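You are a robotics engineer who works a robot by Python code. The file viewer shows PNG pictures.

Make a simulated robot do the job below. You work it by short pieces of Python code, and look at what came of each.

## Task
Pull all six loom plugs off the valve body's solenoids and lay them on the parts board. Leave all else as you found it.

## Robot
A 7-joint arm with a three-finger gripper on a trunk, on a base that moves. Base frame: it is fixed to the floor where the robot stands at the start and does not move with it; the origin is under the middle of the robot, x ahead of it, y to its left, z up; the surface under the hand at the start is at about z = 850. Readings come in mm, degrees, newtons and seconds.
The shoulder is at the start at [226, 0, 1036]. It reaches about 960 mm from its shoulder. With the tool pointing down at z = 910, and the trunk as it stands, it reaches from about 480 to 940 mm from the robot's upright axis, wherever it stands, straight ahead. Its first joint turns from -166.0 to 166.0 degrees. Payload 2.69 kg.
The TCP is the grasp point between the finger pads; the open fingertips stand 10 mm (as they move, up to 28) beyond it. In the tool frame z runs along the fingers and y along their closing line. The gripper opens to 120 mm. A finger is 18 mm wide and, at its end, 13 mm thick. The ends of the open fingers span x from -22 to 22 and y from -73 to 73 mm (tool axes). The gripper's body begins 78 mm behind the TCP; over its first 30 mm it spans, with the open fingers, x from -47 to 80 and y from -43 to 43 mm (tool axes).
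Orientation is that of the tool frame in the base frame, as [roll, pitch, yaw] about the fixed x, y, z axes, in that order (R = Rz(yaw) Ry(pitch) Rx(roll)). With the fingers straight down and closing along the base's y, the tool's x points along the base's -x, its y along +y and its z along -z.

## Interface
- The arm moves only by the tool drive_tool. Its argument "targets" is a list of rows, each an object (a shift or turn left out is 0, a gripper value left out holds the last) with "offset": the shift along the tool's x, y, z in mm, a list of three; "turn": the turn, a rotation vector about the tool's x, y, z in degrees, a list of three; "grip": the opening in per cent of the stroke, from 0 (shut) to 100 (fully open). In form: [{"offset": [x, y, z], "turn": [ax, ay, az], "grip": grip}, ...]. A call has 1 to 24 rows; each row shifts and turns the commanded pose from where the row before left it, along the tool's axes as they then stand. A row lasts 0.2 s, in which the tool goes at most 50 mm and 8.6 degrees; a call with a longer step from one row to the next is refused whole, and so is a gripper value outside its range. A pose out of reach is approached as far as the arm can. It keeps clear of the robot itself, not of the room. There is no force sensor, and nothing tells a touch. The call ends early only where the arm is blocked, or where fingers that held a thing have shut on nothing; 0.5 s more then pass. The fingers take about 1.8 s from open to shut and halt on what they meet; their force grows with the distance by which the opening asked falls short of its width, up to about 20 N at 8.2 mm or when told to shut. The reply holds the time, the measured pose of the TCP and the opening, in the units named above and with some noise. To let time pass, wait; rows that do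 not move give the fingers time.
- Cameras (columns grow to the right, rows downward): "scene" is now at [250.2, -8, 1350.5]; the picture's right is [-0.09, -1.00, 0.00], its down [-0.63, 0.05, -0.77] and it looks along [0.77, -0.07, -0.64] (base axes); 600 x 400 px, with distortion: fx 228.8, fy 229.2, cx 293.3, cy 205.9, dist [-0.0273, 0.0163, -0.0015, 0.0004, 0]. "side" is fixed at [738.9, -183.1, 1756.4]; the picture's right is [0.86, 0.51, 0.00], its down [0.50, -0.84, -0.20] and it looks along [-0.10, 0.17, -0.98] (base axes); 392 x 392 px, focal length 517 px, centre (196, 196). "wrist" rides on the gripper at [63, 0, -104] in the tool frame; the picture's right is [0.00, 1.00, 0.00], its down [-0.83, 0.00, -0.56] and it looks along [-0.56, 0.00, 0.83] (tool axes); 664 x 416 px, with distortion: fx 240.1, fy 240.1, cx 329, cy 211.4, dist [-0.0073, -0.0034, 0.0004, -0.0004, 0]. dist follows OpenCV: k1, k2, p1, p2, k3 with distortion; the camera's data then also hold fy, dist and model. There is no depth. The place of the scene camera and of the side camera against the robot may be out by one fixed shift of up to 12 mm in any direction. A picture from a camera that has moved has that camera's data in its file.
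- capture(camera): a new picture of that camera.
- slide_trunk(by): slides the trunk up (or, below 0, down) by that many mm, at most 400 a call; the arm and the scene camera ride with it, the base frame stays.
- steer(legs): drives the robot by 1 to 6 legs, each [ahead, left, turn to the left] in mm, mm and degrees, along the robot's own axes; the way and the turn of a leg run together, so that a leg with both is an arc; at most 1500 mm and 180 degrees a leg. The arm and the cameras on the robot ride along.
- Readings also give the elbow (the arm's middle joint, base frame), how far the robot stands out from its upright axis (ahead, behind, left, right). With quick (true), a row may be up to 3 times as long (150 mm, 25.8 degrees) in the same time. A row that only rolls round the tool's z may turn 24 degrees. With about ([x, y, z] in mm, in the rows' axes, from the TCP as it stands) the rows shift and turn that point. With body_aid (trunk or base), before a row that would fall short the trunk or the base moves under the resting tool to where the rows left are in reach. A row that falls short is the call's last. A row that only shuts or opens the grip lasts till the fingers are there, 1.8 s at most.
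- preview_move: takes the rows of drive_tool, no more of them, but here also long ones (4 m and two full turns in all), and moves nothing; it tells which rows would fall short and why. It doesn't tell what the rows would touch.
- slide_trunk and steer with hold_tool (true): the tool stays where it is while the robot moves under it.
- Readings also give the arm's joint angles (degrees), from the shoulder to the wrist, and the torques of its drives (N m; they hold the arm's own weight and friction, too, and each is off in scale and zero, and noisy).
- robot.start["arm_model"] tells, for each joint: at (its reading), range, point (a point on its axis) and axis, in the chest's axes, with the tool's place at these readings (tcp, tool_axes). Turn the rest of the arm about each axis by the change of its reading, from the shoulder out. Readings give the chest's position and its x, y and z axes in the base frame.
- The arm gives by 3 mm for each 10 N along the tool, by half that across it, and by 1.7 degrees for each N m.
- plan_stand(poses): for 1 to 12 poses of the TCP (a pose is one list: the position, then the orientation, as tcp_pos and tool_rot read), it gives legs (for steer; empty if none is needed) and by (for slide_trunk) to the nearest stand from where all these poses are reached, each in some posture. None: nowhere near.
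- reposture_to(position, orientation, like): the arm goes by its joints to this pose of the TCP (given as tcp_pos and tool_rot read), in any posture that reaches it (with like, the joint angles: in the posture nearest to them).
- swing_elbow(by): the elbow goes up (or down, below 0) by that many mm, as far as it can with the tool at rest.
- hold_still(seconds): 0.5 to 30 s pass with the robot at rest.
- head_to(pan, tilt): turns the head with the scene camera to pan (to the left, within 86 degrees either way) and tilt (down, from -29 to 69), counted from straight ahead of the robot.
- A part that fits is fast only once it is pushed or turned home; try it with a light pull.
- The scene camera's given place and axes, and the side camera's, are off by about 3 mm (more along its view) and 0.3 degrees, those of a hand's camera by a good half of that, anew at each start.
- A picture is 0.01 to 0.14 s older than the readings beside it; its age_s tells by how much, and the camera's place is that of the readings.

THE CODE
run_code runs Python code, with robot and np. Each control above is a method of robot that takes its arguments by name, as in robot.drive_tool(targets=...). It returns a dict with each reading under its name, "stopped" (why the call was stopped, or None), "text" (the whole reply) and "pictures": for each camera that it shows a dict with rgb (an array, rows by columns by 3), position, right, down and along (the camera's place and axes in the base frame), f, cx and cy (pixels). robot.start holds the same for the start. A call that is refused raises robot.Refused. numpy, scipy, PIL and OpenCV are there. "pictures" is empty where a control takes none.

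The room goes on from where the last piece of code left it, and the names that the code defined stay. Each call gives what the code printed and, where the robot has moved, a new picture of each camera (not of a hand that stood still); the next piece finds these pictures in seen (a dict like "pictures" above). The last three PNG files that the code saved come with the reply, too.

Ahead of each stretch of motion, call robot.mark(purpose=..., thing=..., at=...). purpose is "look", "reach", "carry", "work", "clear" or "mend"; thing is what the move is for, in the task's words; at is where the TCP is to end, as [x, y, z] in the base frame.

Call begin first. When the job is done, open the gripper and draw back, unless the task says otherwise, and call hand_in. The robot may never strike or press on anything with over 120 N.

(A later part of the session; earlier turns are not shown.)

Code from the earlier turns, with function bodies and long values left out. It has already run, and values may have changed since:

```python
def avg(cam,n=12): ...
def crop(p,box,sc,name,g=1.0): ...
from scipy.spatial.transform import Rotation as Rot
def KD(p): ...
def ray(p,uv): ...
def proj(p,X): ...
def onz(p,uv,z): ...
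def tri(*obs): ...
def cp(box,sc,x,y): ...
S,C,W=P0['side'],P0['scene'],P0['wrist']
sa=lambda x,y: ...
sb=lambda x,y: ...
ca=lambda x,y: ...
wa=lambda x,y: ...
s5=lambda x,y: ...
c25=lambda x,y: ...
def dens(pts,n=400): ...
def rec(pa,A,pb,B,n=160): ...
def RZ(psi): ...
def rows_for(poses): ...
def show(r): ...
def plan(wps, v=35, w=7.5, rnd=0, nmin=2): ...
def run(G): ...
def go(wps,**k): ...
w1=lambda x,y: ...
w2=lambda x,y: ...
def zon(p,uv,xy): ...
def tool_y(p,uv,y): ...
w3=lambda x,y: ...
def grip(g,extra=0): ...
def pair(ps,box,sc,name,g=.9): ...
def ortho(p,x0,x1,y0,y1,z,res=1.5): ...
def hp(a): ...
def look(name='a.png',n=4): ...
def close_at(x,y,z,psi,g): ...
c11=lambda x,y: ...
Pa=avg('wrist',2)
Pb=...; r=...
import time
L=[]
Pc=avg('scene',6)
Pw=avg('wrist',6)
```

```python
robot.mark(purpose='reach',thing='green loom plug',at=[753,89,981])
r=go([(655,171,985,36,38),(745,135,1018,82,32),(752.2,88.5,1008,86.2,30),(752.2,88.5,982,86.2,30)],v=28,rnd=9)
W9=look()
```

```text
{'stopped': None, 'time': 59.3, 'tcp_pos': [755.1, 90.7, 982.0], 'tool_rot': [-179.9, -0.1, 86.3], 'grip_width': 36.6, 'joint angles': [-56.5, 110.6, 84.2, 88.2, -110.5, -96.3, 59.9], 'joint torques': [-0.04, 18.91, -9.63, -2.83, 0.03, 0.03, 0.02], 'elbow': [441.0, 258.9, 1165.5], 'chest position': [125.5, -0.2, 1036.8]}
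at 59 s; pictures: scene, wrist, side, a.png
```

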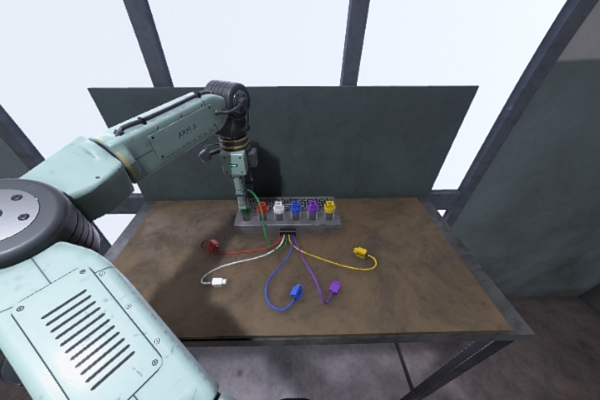

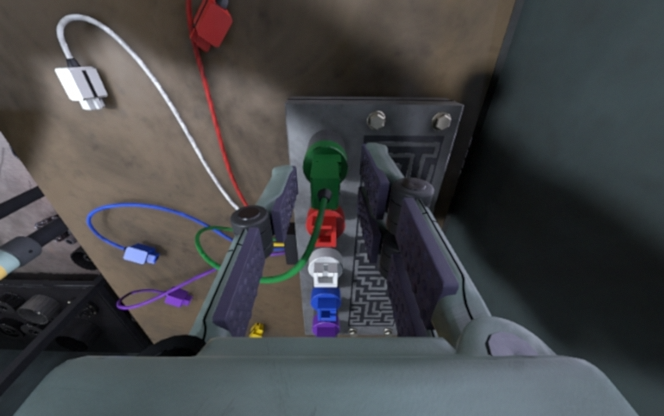

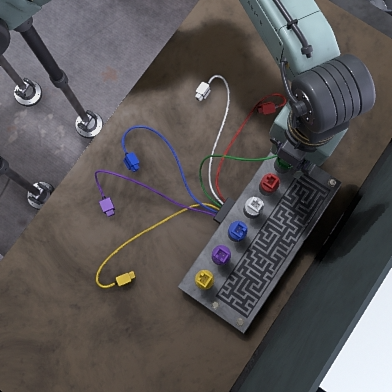

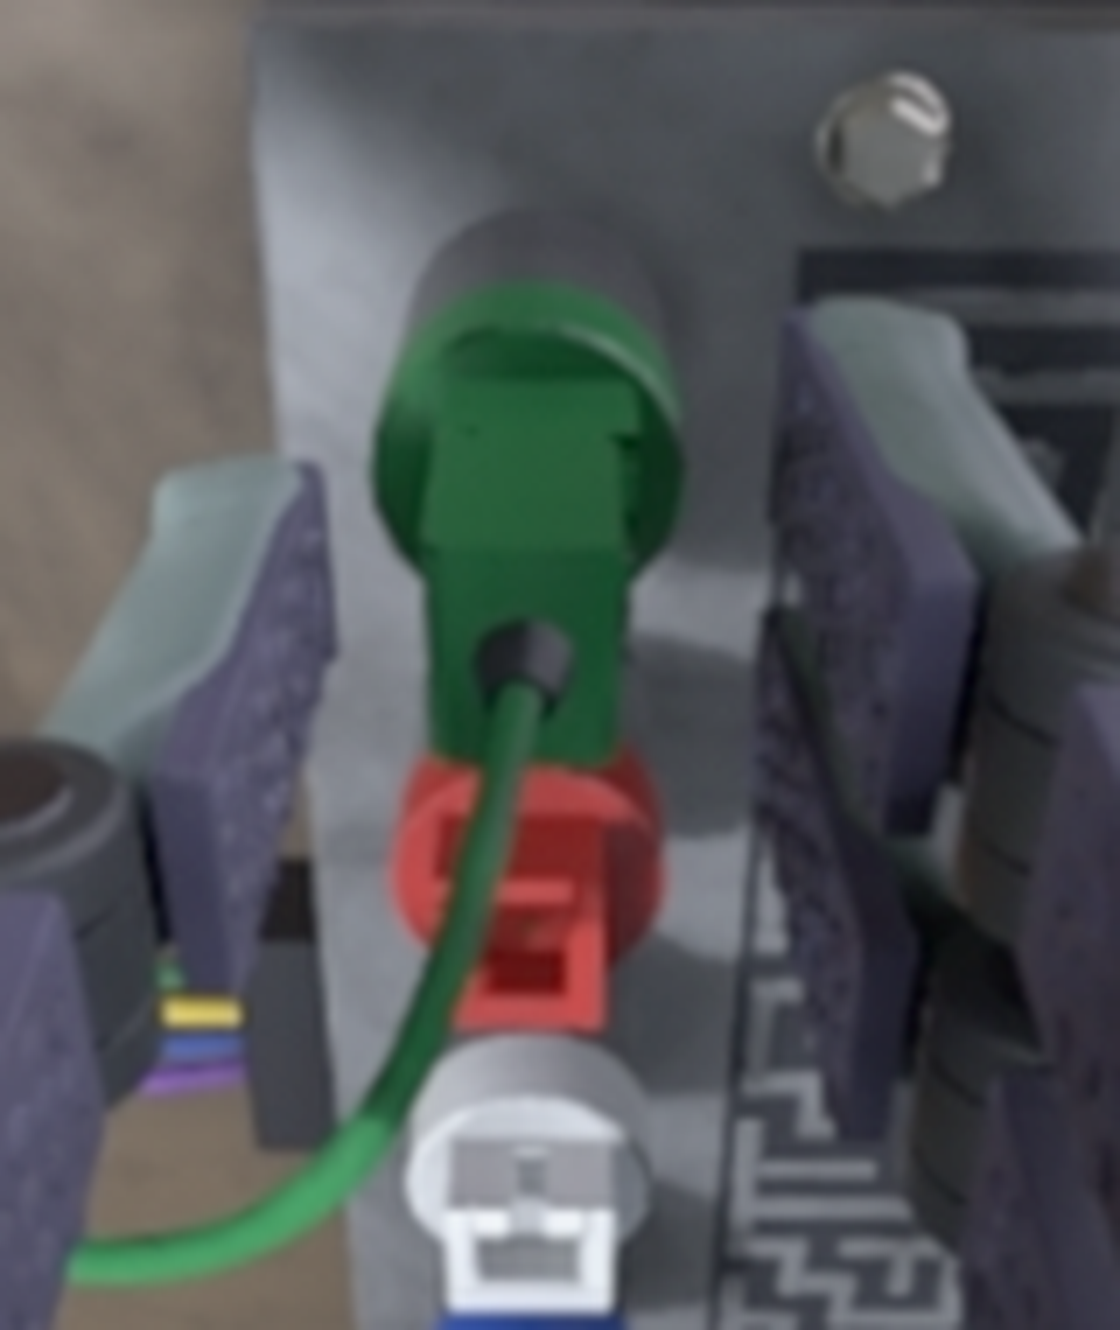

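```python
r=close_at(750.6,87.6,981.7,86.2,24)
Pa=avg('wrist',2)
robot.mark(purpose='work',thing='green loom plug',at=[752,89,1010])
r=go([(750.6,87.6,1010,86.2,0)],v=6)
Pb=avg('wrist',2)
pair([Pa,Pb],(270,90,390,270),6,'a.png',.7)
```

```text
{'stopped': None, 'time': 60.2, 'tcp_pos': [752.6, 88.7, 981.8], 'tool_rot': [-179.9, -0.1, 86.3], 'grip_width': 15.2, 'joint angles': [-56.7, 110.6, 84.0, 88.7, -110.6, -96.3, 59.6], 'joint torques': [0.5, 18.94, -9.05, -2.67, 0.15, 0.06, -0.03], 'elbow': [441.0, 258.9, 1165.5], 'chest position': [125.5, -0.2, 1036.8]}
{'stopped': None, 'time': 62.1, 'tcp_pos': [752.4, 89.1, 1009.4], 'tool_rot': [-180.0, -0.1, 86.3], 'grip_width': 15.2, 'joint angles': [-56.1, 112.1, 81.8, 86.2, -111.7, -99.2, 60.2], 'joint torques': [0.35, 19.19, -9.12, -2.45, 0.11, 0.03, -0.06], 'elbow': [438.5, 256.8, 1177.8], 'chest position': [125.5, -0.2, 1036.8]}
at 62 s; pictures: scene, wrist, side, a.png
```

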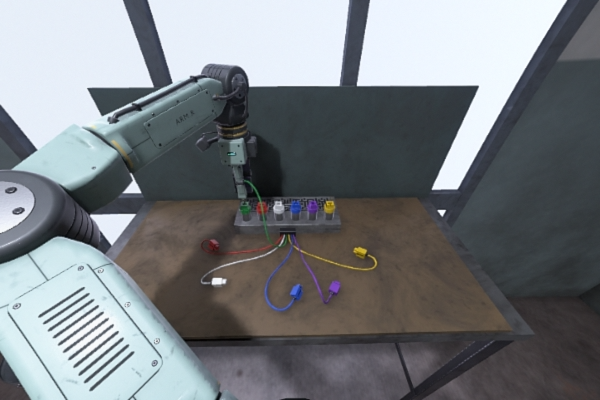

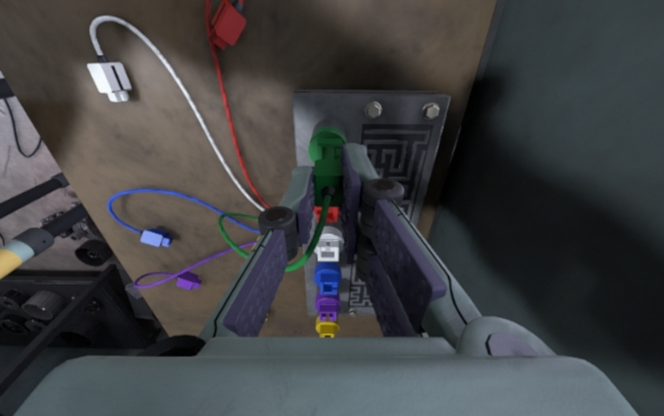

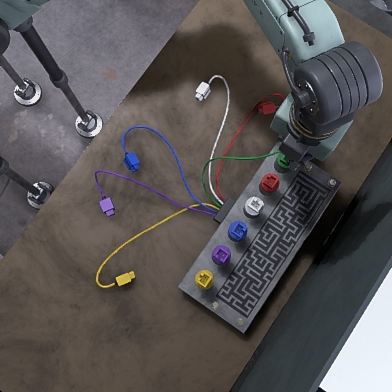

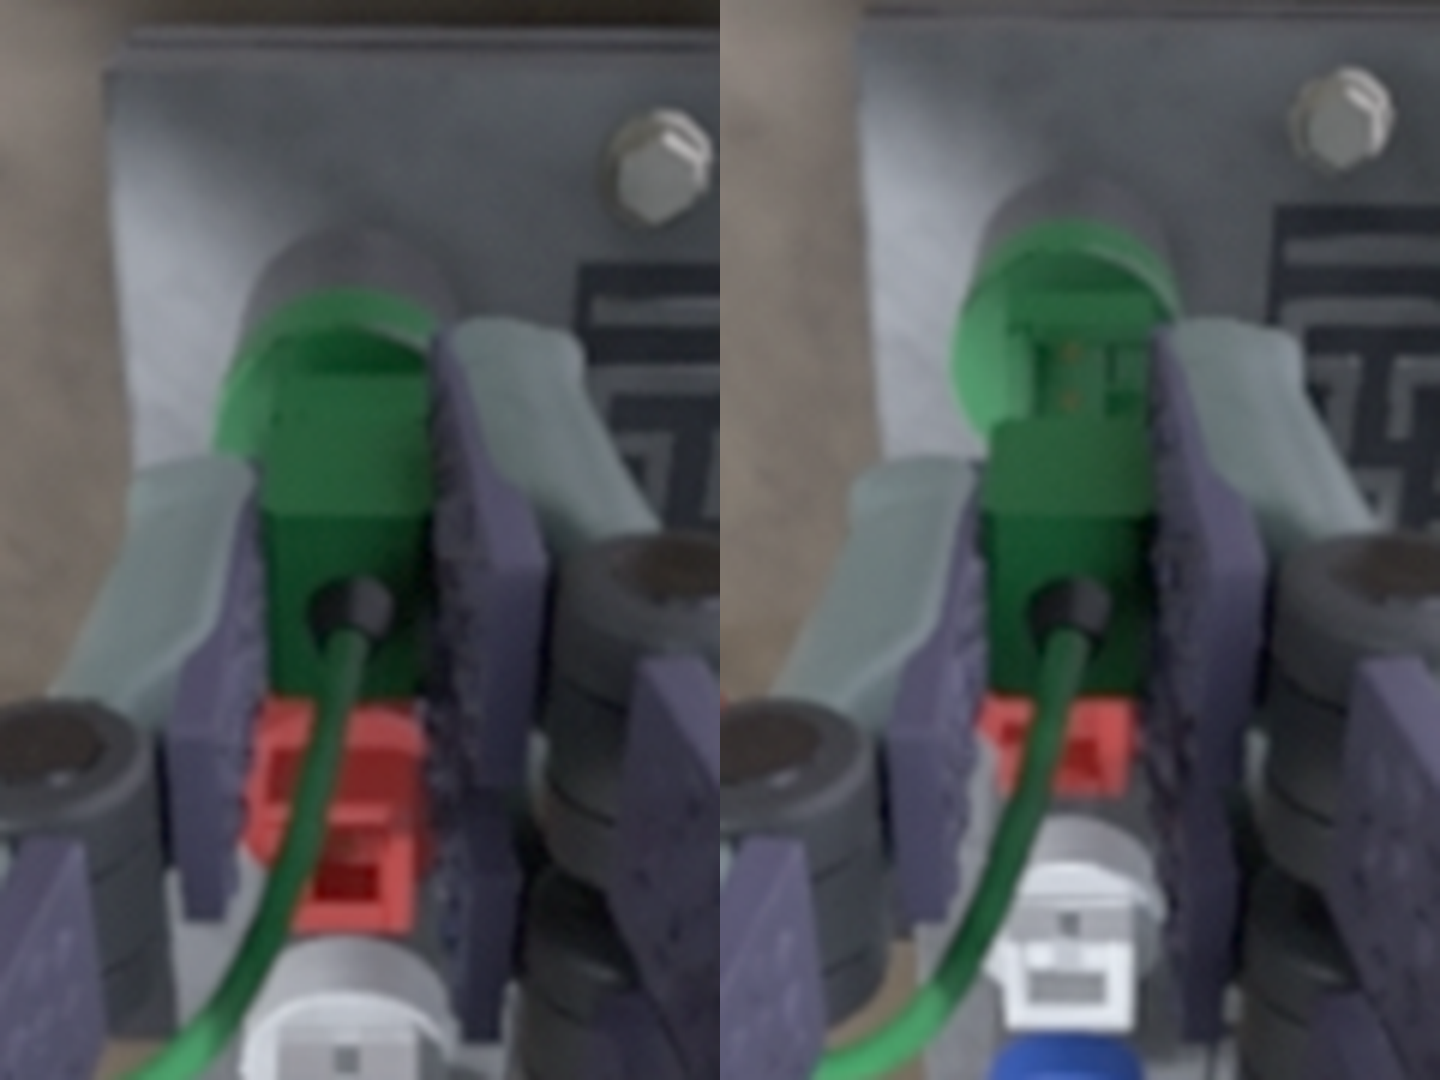

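```python
robot.mark(purpose='carry',thing='green loom plug',at=[555,86,903])
r=go([(675,88,1010,86.2,0),(555,86,960,86.2,0),(555,86,903.5,86.2,0)],v=28,rnd=16)
Pa=avg('wrist',2)
if not r['stopped']:
    robot.mark(purpose='clear',thing='green loom plug',at=[555,95,1070])
    r=grip(40)
    Pb=avg('wrist',2)
    pair([Pa,Pb],(250,90,410,300),5,'a.png')
```

```text
{'stopped': None, 'time': 64.9, 'tcp_pos': [555.7, 86.4, 902.8], 'tool_rot': [-179.9, -0.1, 86.3], 'grip_width': 15.2, 'joint angles': [-84.1, 106.7, 78.6, 132.2, -110.0, -87.2, 44.5], 'joint torques': [0.69, 12.68, -8.11, -2.55, 0.12, 0.02, -0.05], 'elbow': [296.7, 338.5, 1143.8], 'chest position': [125.5, -0.2, 1036.7]}
{'stopped': None, 'time': 65.8, 'tcp_pos': [555.7, 86.3, 902.7], 'tool_rot': [-179.9, -0.1, 86.3], 'grip_width': 48.2, 'joint angles': [-84.1, 106.7, 78.6, 132.2, -110.0, -87.2, 44.5], 'joint torques': [0.37, 12.78, -7.95, -2.57, -0.03, -0.03, 0.03], 'elbow': [296.7, 338.5, 1143.8], 'chest position': [125.5, -0.2, 1036.6]}
at 66 s; pictures: scene, wrist, side, a.png
```

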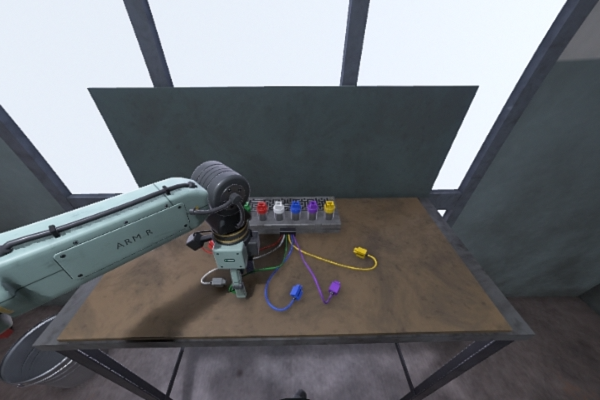

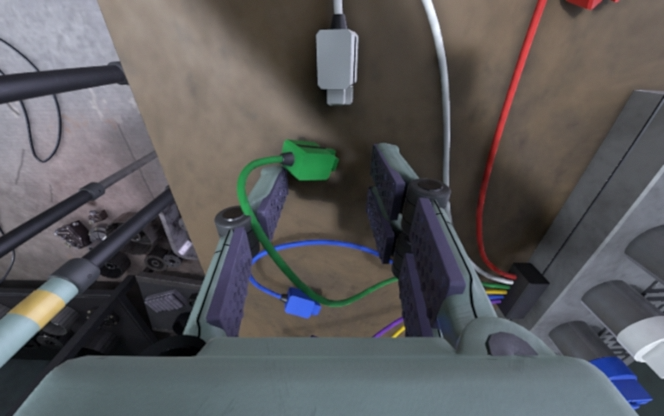

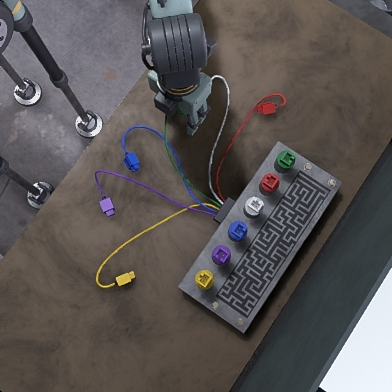

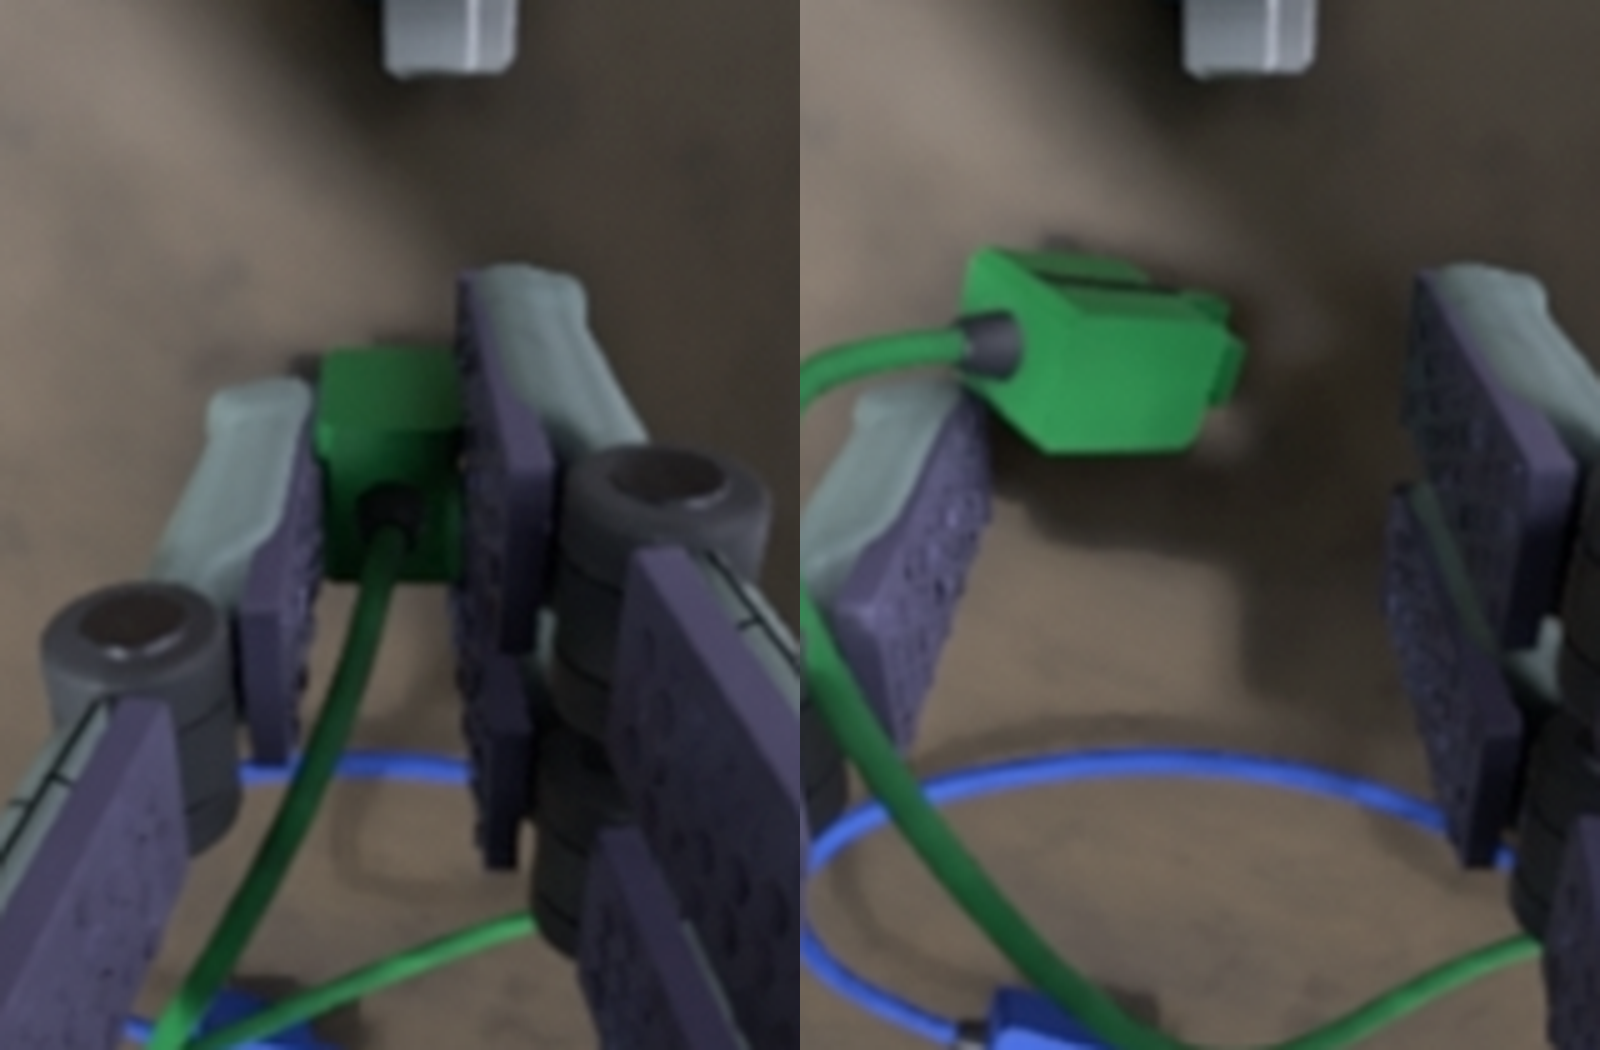

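```python
r=go([(554,85,908,86.2,70),(553,84,935,86.2,90)],v=6)
Pb=avg('wrist',2);crop(Pb,(150,80,470,320),4,'a.png',.75)
```

```text
{'stopped': None, 'time': 67.6, 'tcp_pos': [555.6, 83.9, 933.7], 'tool_rot': [179.9, -0.1, 86.2], 'grip_width': 107.6, 'joint angles': [-84.0, 107.9, 74.1, 130.6, -113.7, -89.9, 44.6], 'joint torques': [0.01, 12.25, -7.94, -3.23, -0.01, -0.17, -0.01], 'elbow': [293.8, 333.2, 1156.4], 'chest position': [125.6, -0.2, 1036.6]}
at 68 s; pictures: scene, wrist, side, a.png
```

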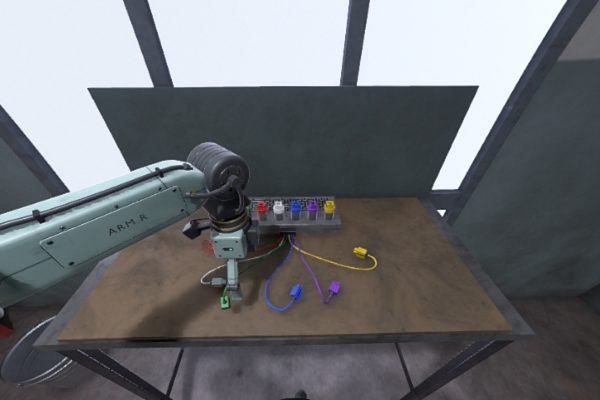

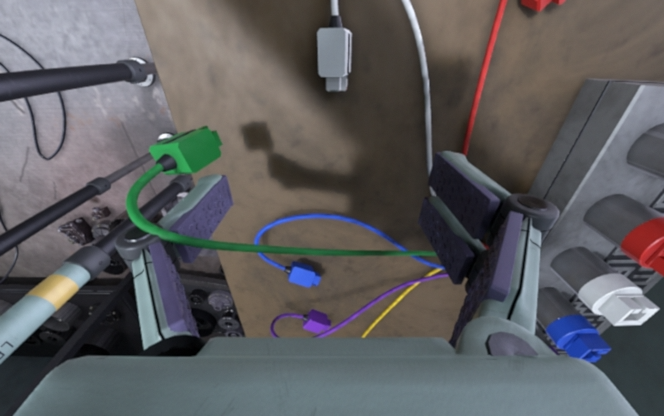

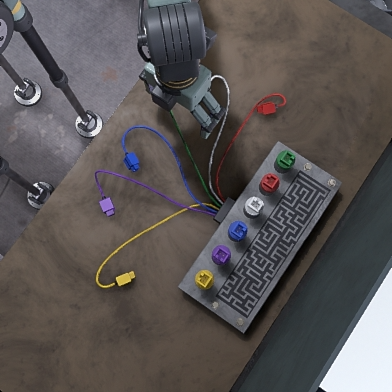

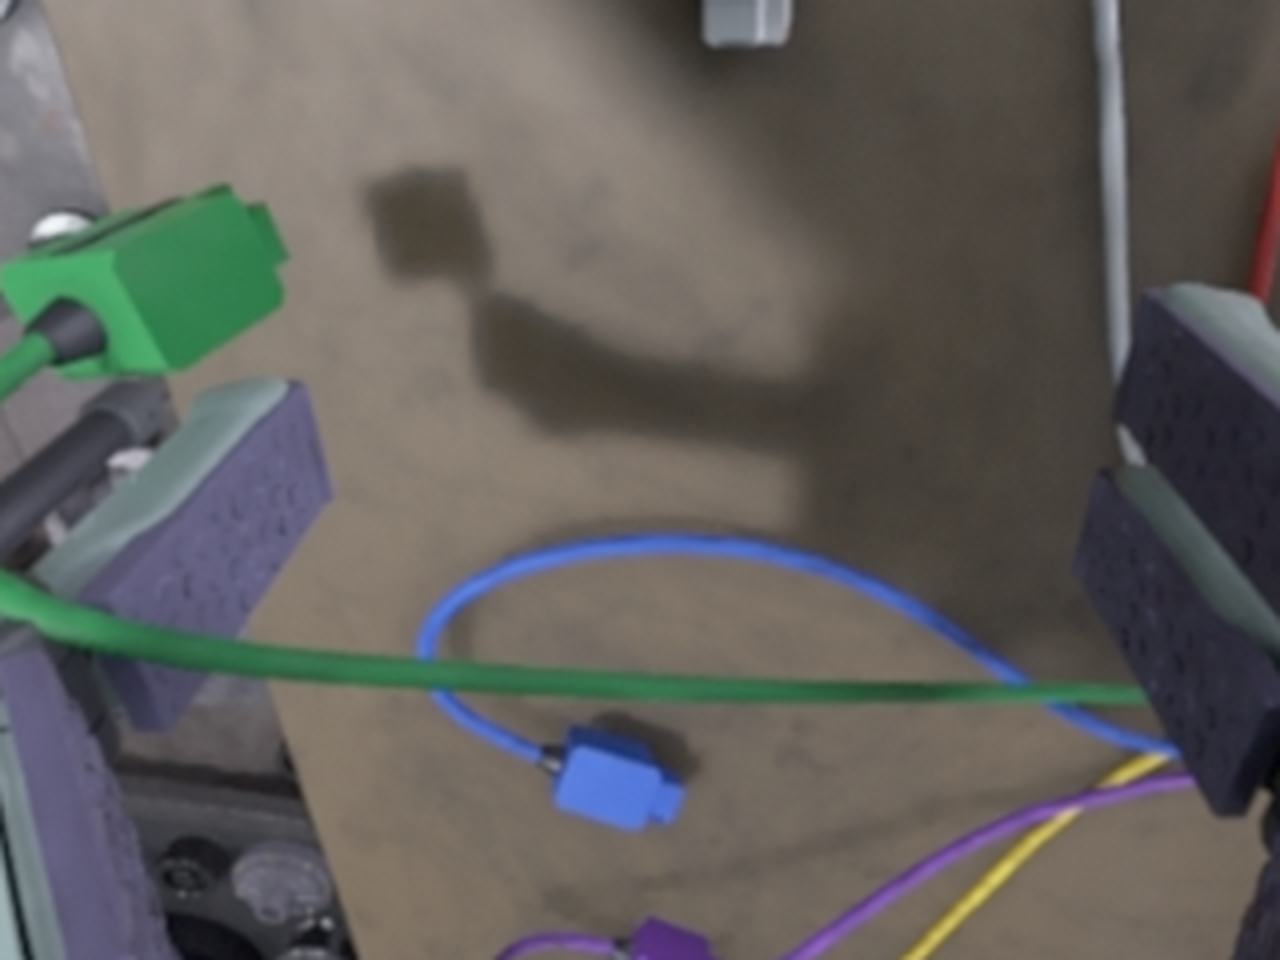

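```python
Pc=avg('scene',10);crop(Pc,(200,235,300,320),12,'b.png',.6)
Pw=avg('wrist',6);crop(Pw,(90,110,270,310),6,'c.png',.6)
Ps=avg('side',6);crop(Ps,(130,50,250,220),7,'a.png',.6)
print(tri((Pw,(190,150)),(Pc,(225,302))))
```

```text
(array([486. , 108.3, 918.2]), [1.0, 1.0])
at 68 s; pictures: b.png, c.png, a.png
```

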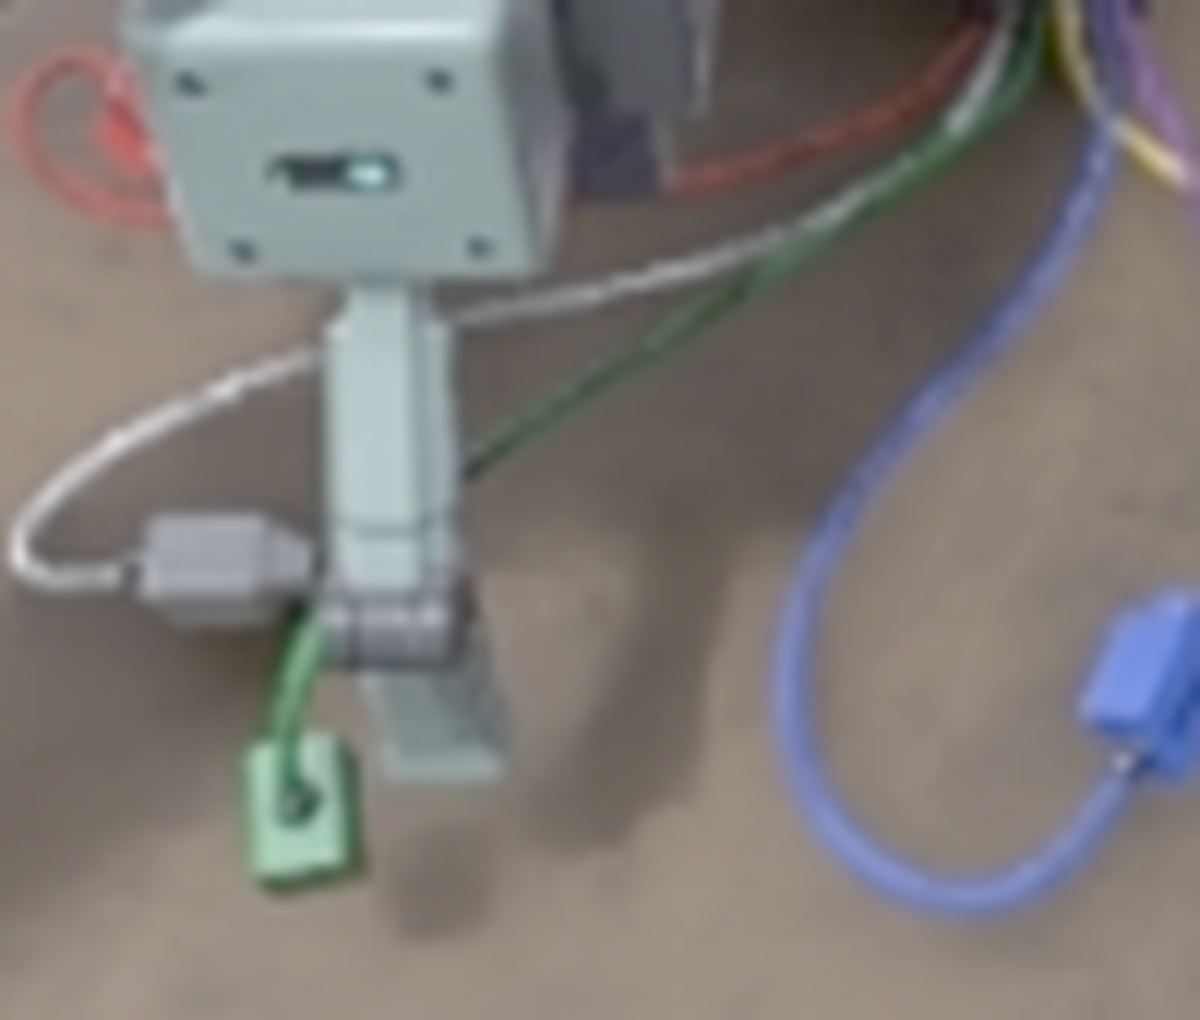

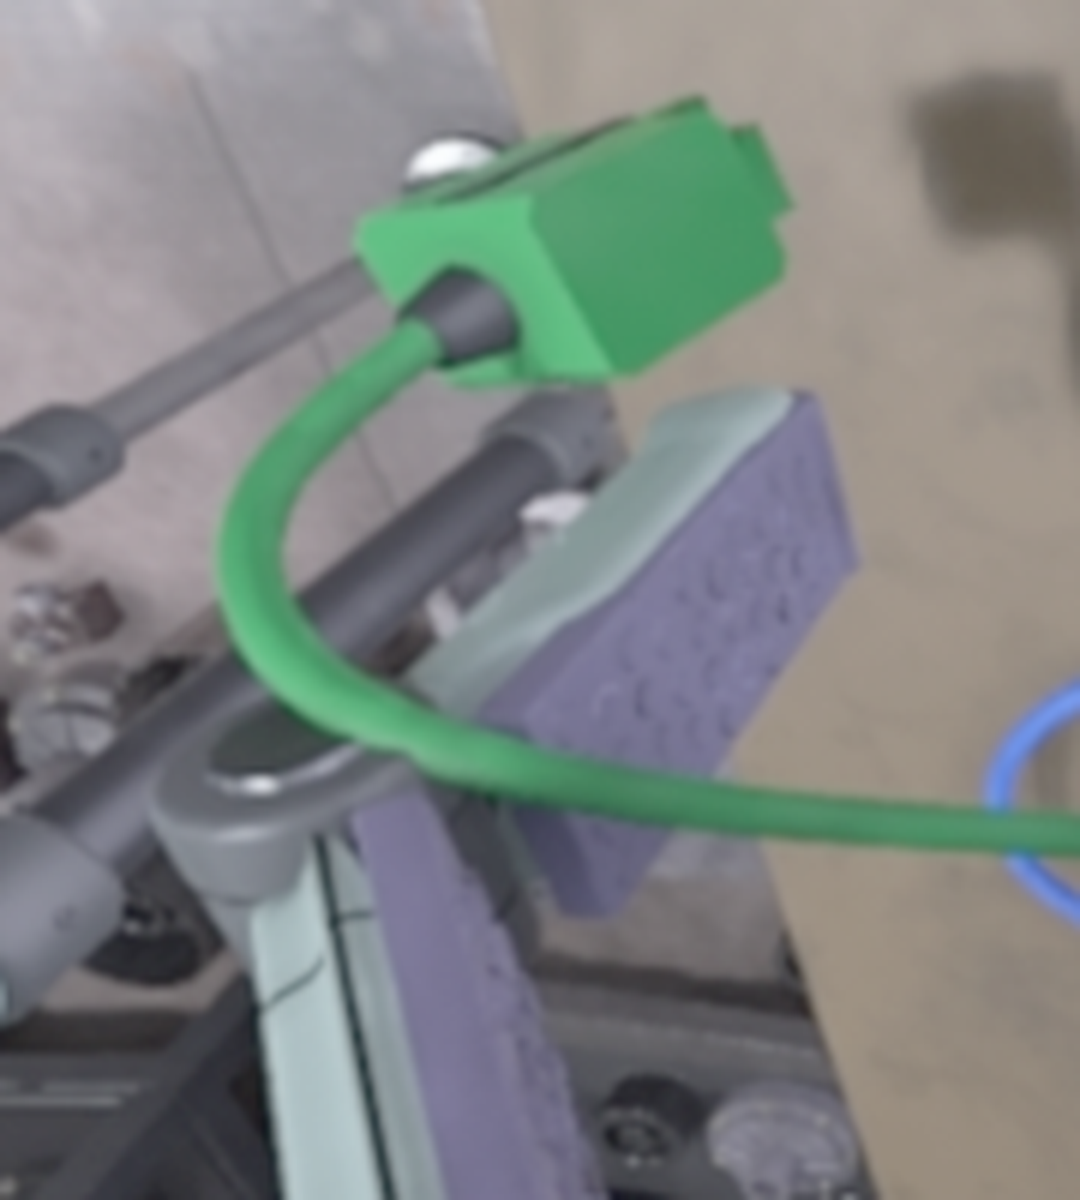

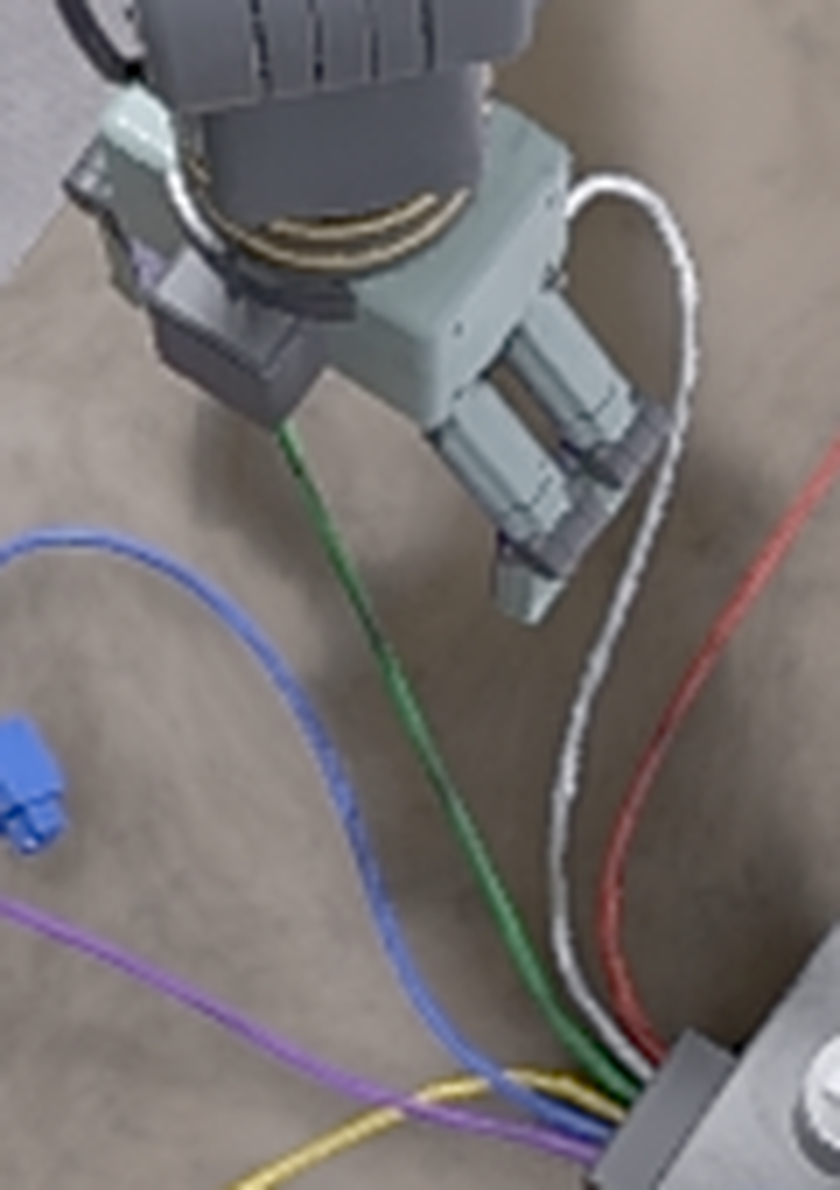

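```python
robot.mark(purpose='mend',thing='green loom plug',at=[568,48,899])
r=go([(569,68,900,86.2,90)],v=7)
Pa=avg('wrist',2)
r=go([(568,48,899,108,90)],v=8,w=4)
Pb=avg('wrist',2)
pair([Pa,Pb],(80,20,400,330),2.7,'a.png',.75)
```

```text
{'stopped': None, 'time': 69.5, 'tcp_pos': [571.0, 69.7, 898.1], 'tool_rot': [179.9, -0.1, 86.2], 'grip_width': 107.6, 'joint angles': [-79.6, 106.8, 80.2, 130.5, -109.0, -86.4, 42.0], 'joint torques': [0.25, 12.64, -8.33, -2.12, 0.18, 0.12, -0.1], 'elbow': [319.8, 330.7, 1147.0], 'chest position': [125.6, -0.2, 1037.0]}
{'stopped': None, 'time': 71.5, 'tcp_pos': [570.9, 49.5, 899.1], 'tool_rot': [179.8, -0.2, 108.1], 'grip_width': 107.6, 'joint angles': [-76.7, 107.2, 80.0, 131.3, -109.2, -86.1, 16.7], 'joint torques': [0.82, 13.4, -8.23, -2.45, 0.0, -0.08, -0.05], 'elbow': [338.8, 324.8, 1148.0], 'chest position': [125.5, -0.2, 1036.7]}
at 72 s; pictures: scene, wrist, side, a.png
```

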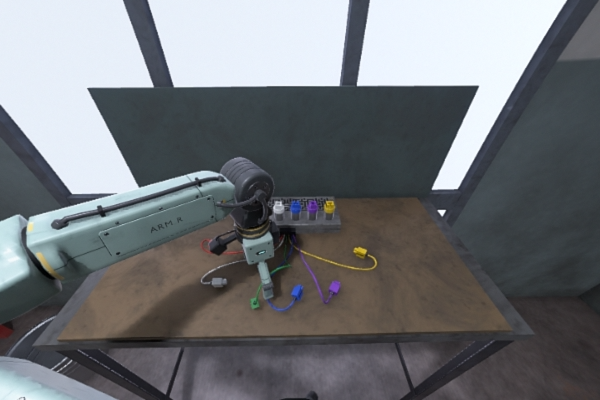

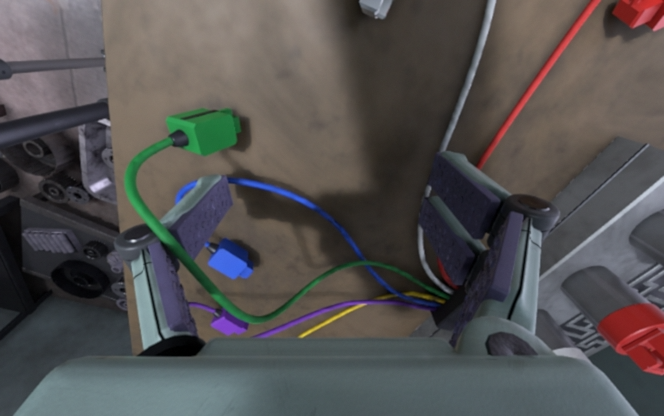

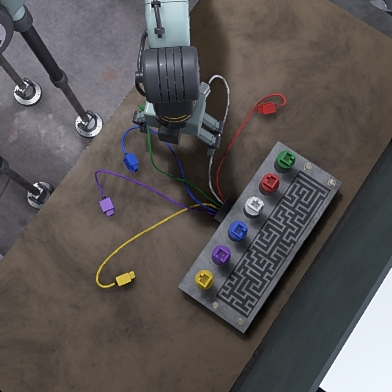

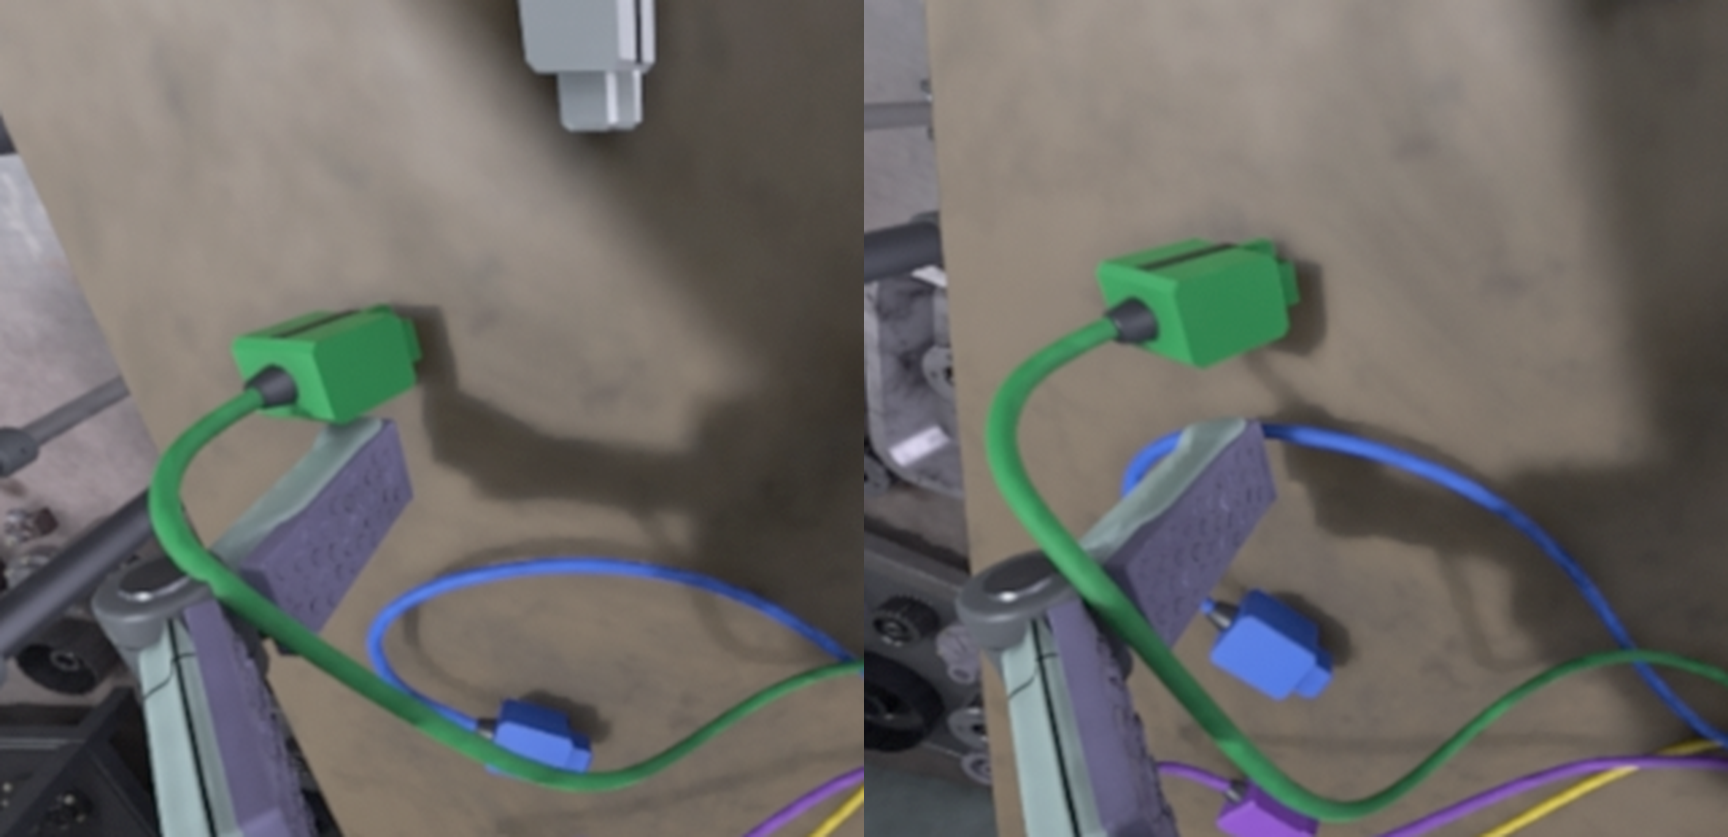

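```python
Pc=avg('scene',10);crop(Pc,(225,235,315,320),12,'b.png',.6)
Pw=avg('wrist',6);crop(Pw,(90,90,470,350),3.6,'c.png',.6)
Ps=avg('side',6);crop(Ps,(105,85,235,220),8,'a.png',.6)
print(tri((Pw,(203,130)),(Pc,(255,302))))
print([onz(Pw,p,866) for p in[(103,10),(107,100),(118,220)]])
```

```text
(array([501.5,  55.1, 878.9]), [2.1, 2.1])
[array([450.4,  92.8, 866. ]), array([446.3,  52.4, 866. ]), array([440.5, -31.2, 866. ])]
at 72 s; pictures: b.png, c.png, a.png
```

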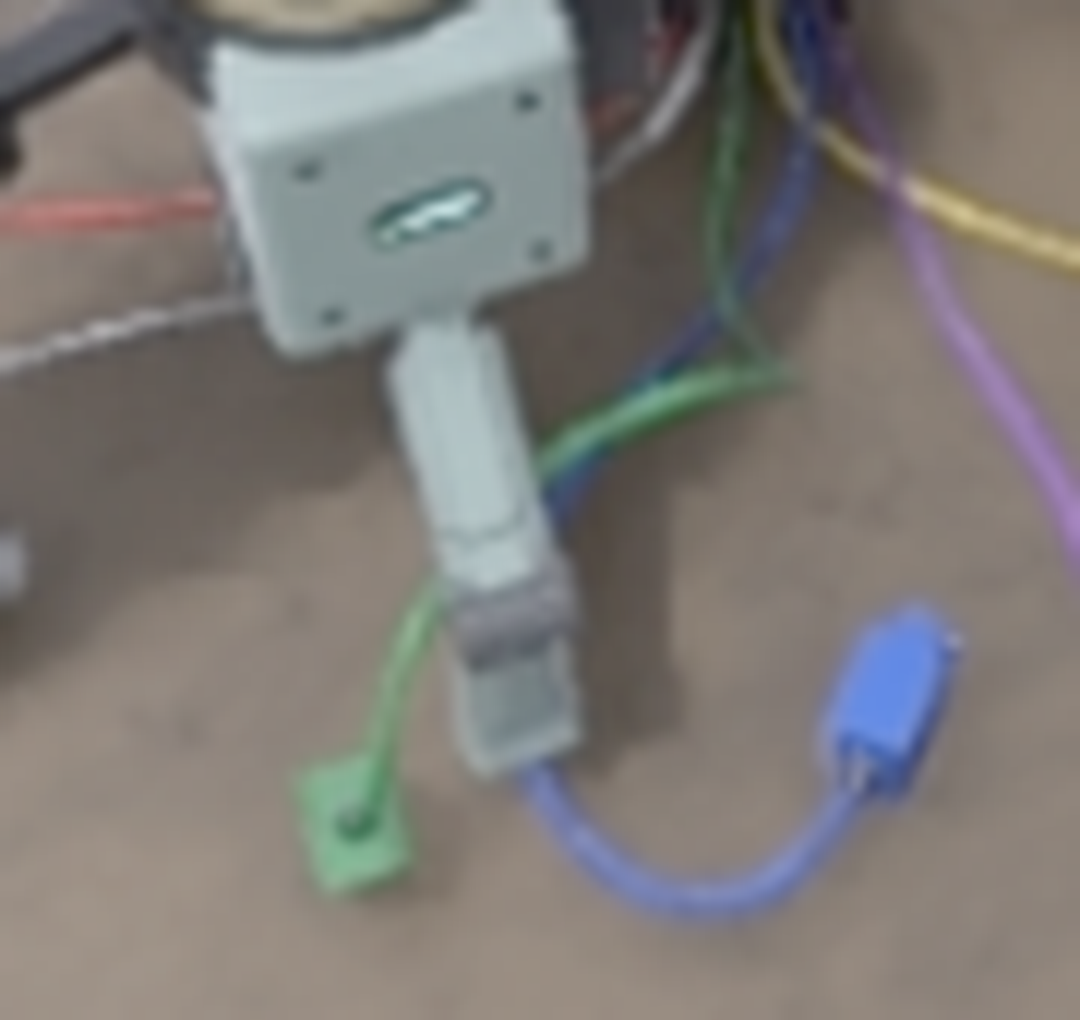

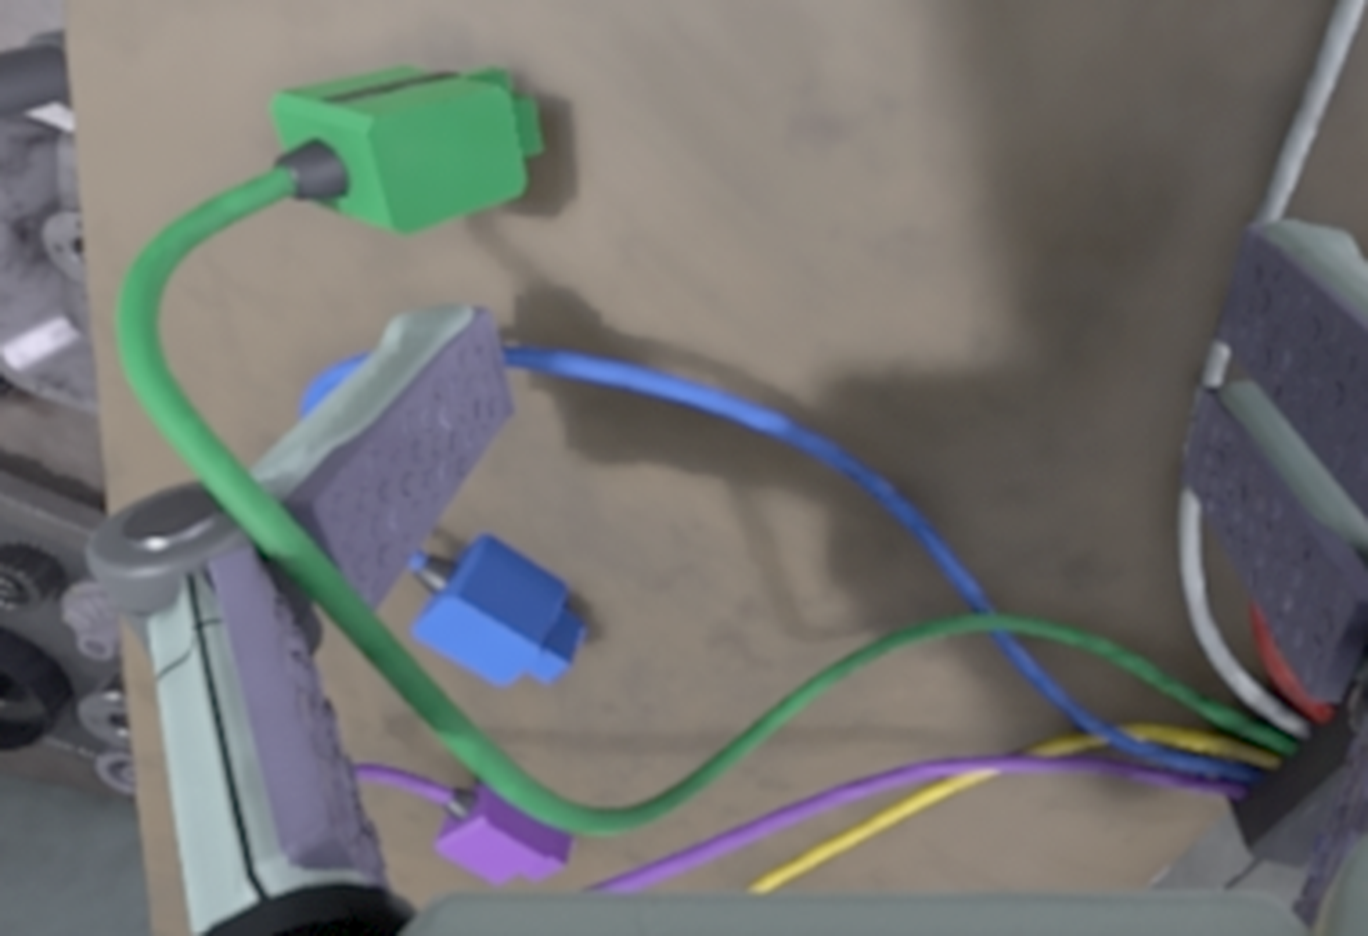

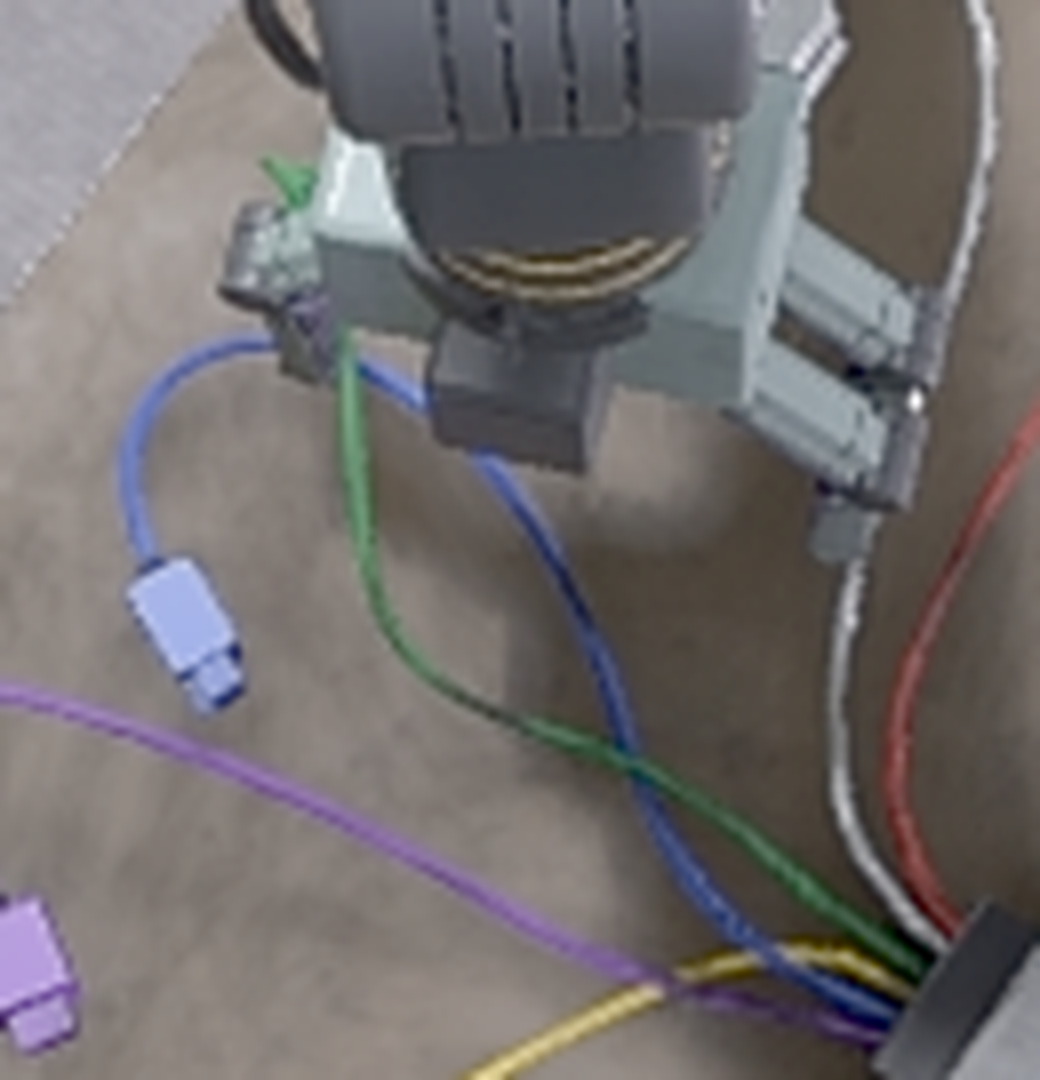

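```python
pw=lambda x,y:cp((90,90),3.6,x,y);pc=lambda x,y:cp((225,235),12,x,y);ps=lambda x,y:cp((105,85),8,x,y)
A=[pw(*p) for p in[(330,168),(285,178),(200,222),(142,295),(155,390),(230,480),(330,590),(450,730),(540,805),(620,820),(720,770),(830,680),(990,622),(1130,660),(1290,748)]]
B=[pc(*p) for p in[(355,820),(372,800),(388,700),(430,600),(480,530),(545,465),(640,405),(730,378),(790,378),(745,330),(720,250),(735,100),(742,0)]]
g=rec(Pw,A,Pc,B,200)
Rm=Rot.from_euler('xyz',r['tool_rot'],degrees=True);Tp=np.array(r['tcp_pos'])
print(g.T);print(Rm.inv().apply(g-Tp).T)
def tool_x(p,uv,x):
    o,d=ray(p,uv);o=Rm.inv().apply(o-Tp);d=Rm.inv().apply(d);return o+d*(x-o[0])/d[0]
for n,uv,x in[('knuckle centre',(165,525),11),('pad top corner',(300,500),8),('pad tip',(487,310),8),('prox pad low',(245,550),8)]:print(n,tool_x(Pw,pw(*uv),x))
print(tri((Pw,pw(335,168)),(Pc,pc(355,822))))
```

```text
[[495.2 488.5 488.5 496.4 506.  515.4 524.5 533.4 541.7 551.6 562.6 578.4 599.1 622.  643.7 664.1 683.7 702. ]
 [ 54.5  52.   46.2  44.   39.5  32.6  24.2  14.    2.6  -9.4 -26.1 -28.8 -27.5 -17.8 -18.  -21.  -24.5 -26.4]
 [889.1 902.5 916.8 927.5 932.7 935.9 938.5 939.7 938.  931.7 915.1 893.6 871.1 864.3 862.1 863.7 867.7 872.9]]
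[[  28.2   28.    22.5   18.    10.8    1.3   -9.5  -22.   -35.4  -49.9  -69.2  -76.8  -82.   -80.   -86.9  -96.1 -105.5 -113. ]
 [ -70.4  -77.5  -79.3  -72.4  -64.7  -57.9  -51.8  -46.5  -42.2  -36.5  -31.3  -17.2    2.8   27.5   48.1   66.6   84.1  100.9]
 [   9.9   -3.6  -17.9  -28.6  -33.8  -37.   -39.6  -40.8  -39.2  -32.9  -16.4    5.2   27.7   34.6   36.9   35.3   31.3   26.2]]
knuckle centre [ 11.  -65.6 -41.7]
pad top corner [  8.  -58.1 -34.1]
pad tip [  8.  -55.1  10.8]
prox pad low [  8.  -59.2 -41.8]
(array([495.4,  54.4, 888.2]), [0.5, 0.5])
at 72 s; pictures: none, as the robot has not moved
```

```python
pu=rec(Pw,[pw(*p) for p in[(590,888),(750,825),(900,778),(1040,763),(1240,790)]],Ps,[ps(*p) for p in[(200,755),(400,850),(600,960),(750,1005),(880,1035)]],100);print(pu.T)
def tcp_for(c,psi):
    a=np.radians(psi);return np.array(c)-8*np.array([np.cos(a),np.sin(a)])+60*np.array([np.sin(a),-np.cos(a)])
wp=[]
for t in np.linspace(0,1,6)[1:]:
    psi=108+(48-108)*t;c=np.array([508.5,37])*(1-t)+np.array([518,54])*t;xy=tcp_for(c,psi);wp.append((xy[0],xy[1],900,psi,90))
robot.mark(purpose='mend',thing='green loom plug',at=[float(wp[-1][0]),float(wp[-1][1]),900])
r=go(wp,v=12,w=6)
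Pb=avg('wrist',3);crop(Pb,(60,60,420,330),3.6,'a.png',.7)
```

```text
[[547.1 561.  577.9 597.1 618.8 640.7 662.5 684.4 694.3]
 [-70.2 -66.5 -64.5 -63.2 -61.4 -57.6 -51.7 -45.2 -41.8]
 [910.6 905.6 895.9 884.9 875.1 869.8 868.9 872.  876.6]]
{'stopped': None, 'time': 75.0, 'tcp_pos': [558.2, 8.4, 900.8], 'tool_rot': [-179.8, -0.1, 47.8], 'grip_width': 107.6, 'joint angles': [-70.2, 100.6, 76.4, 133.7, -107.0, -92.4, 67.2], 'joint torques': [0.6, 12.41, -7.62, -2.11, 0.01, -0.06, -0.08], 'elbow': [378.6, 319.7, 1110.5], 'chest position': [126.2, -0.6, 1037.1]}
at 75 s; pictures: scene, wrist, side, a.png
```

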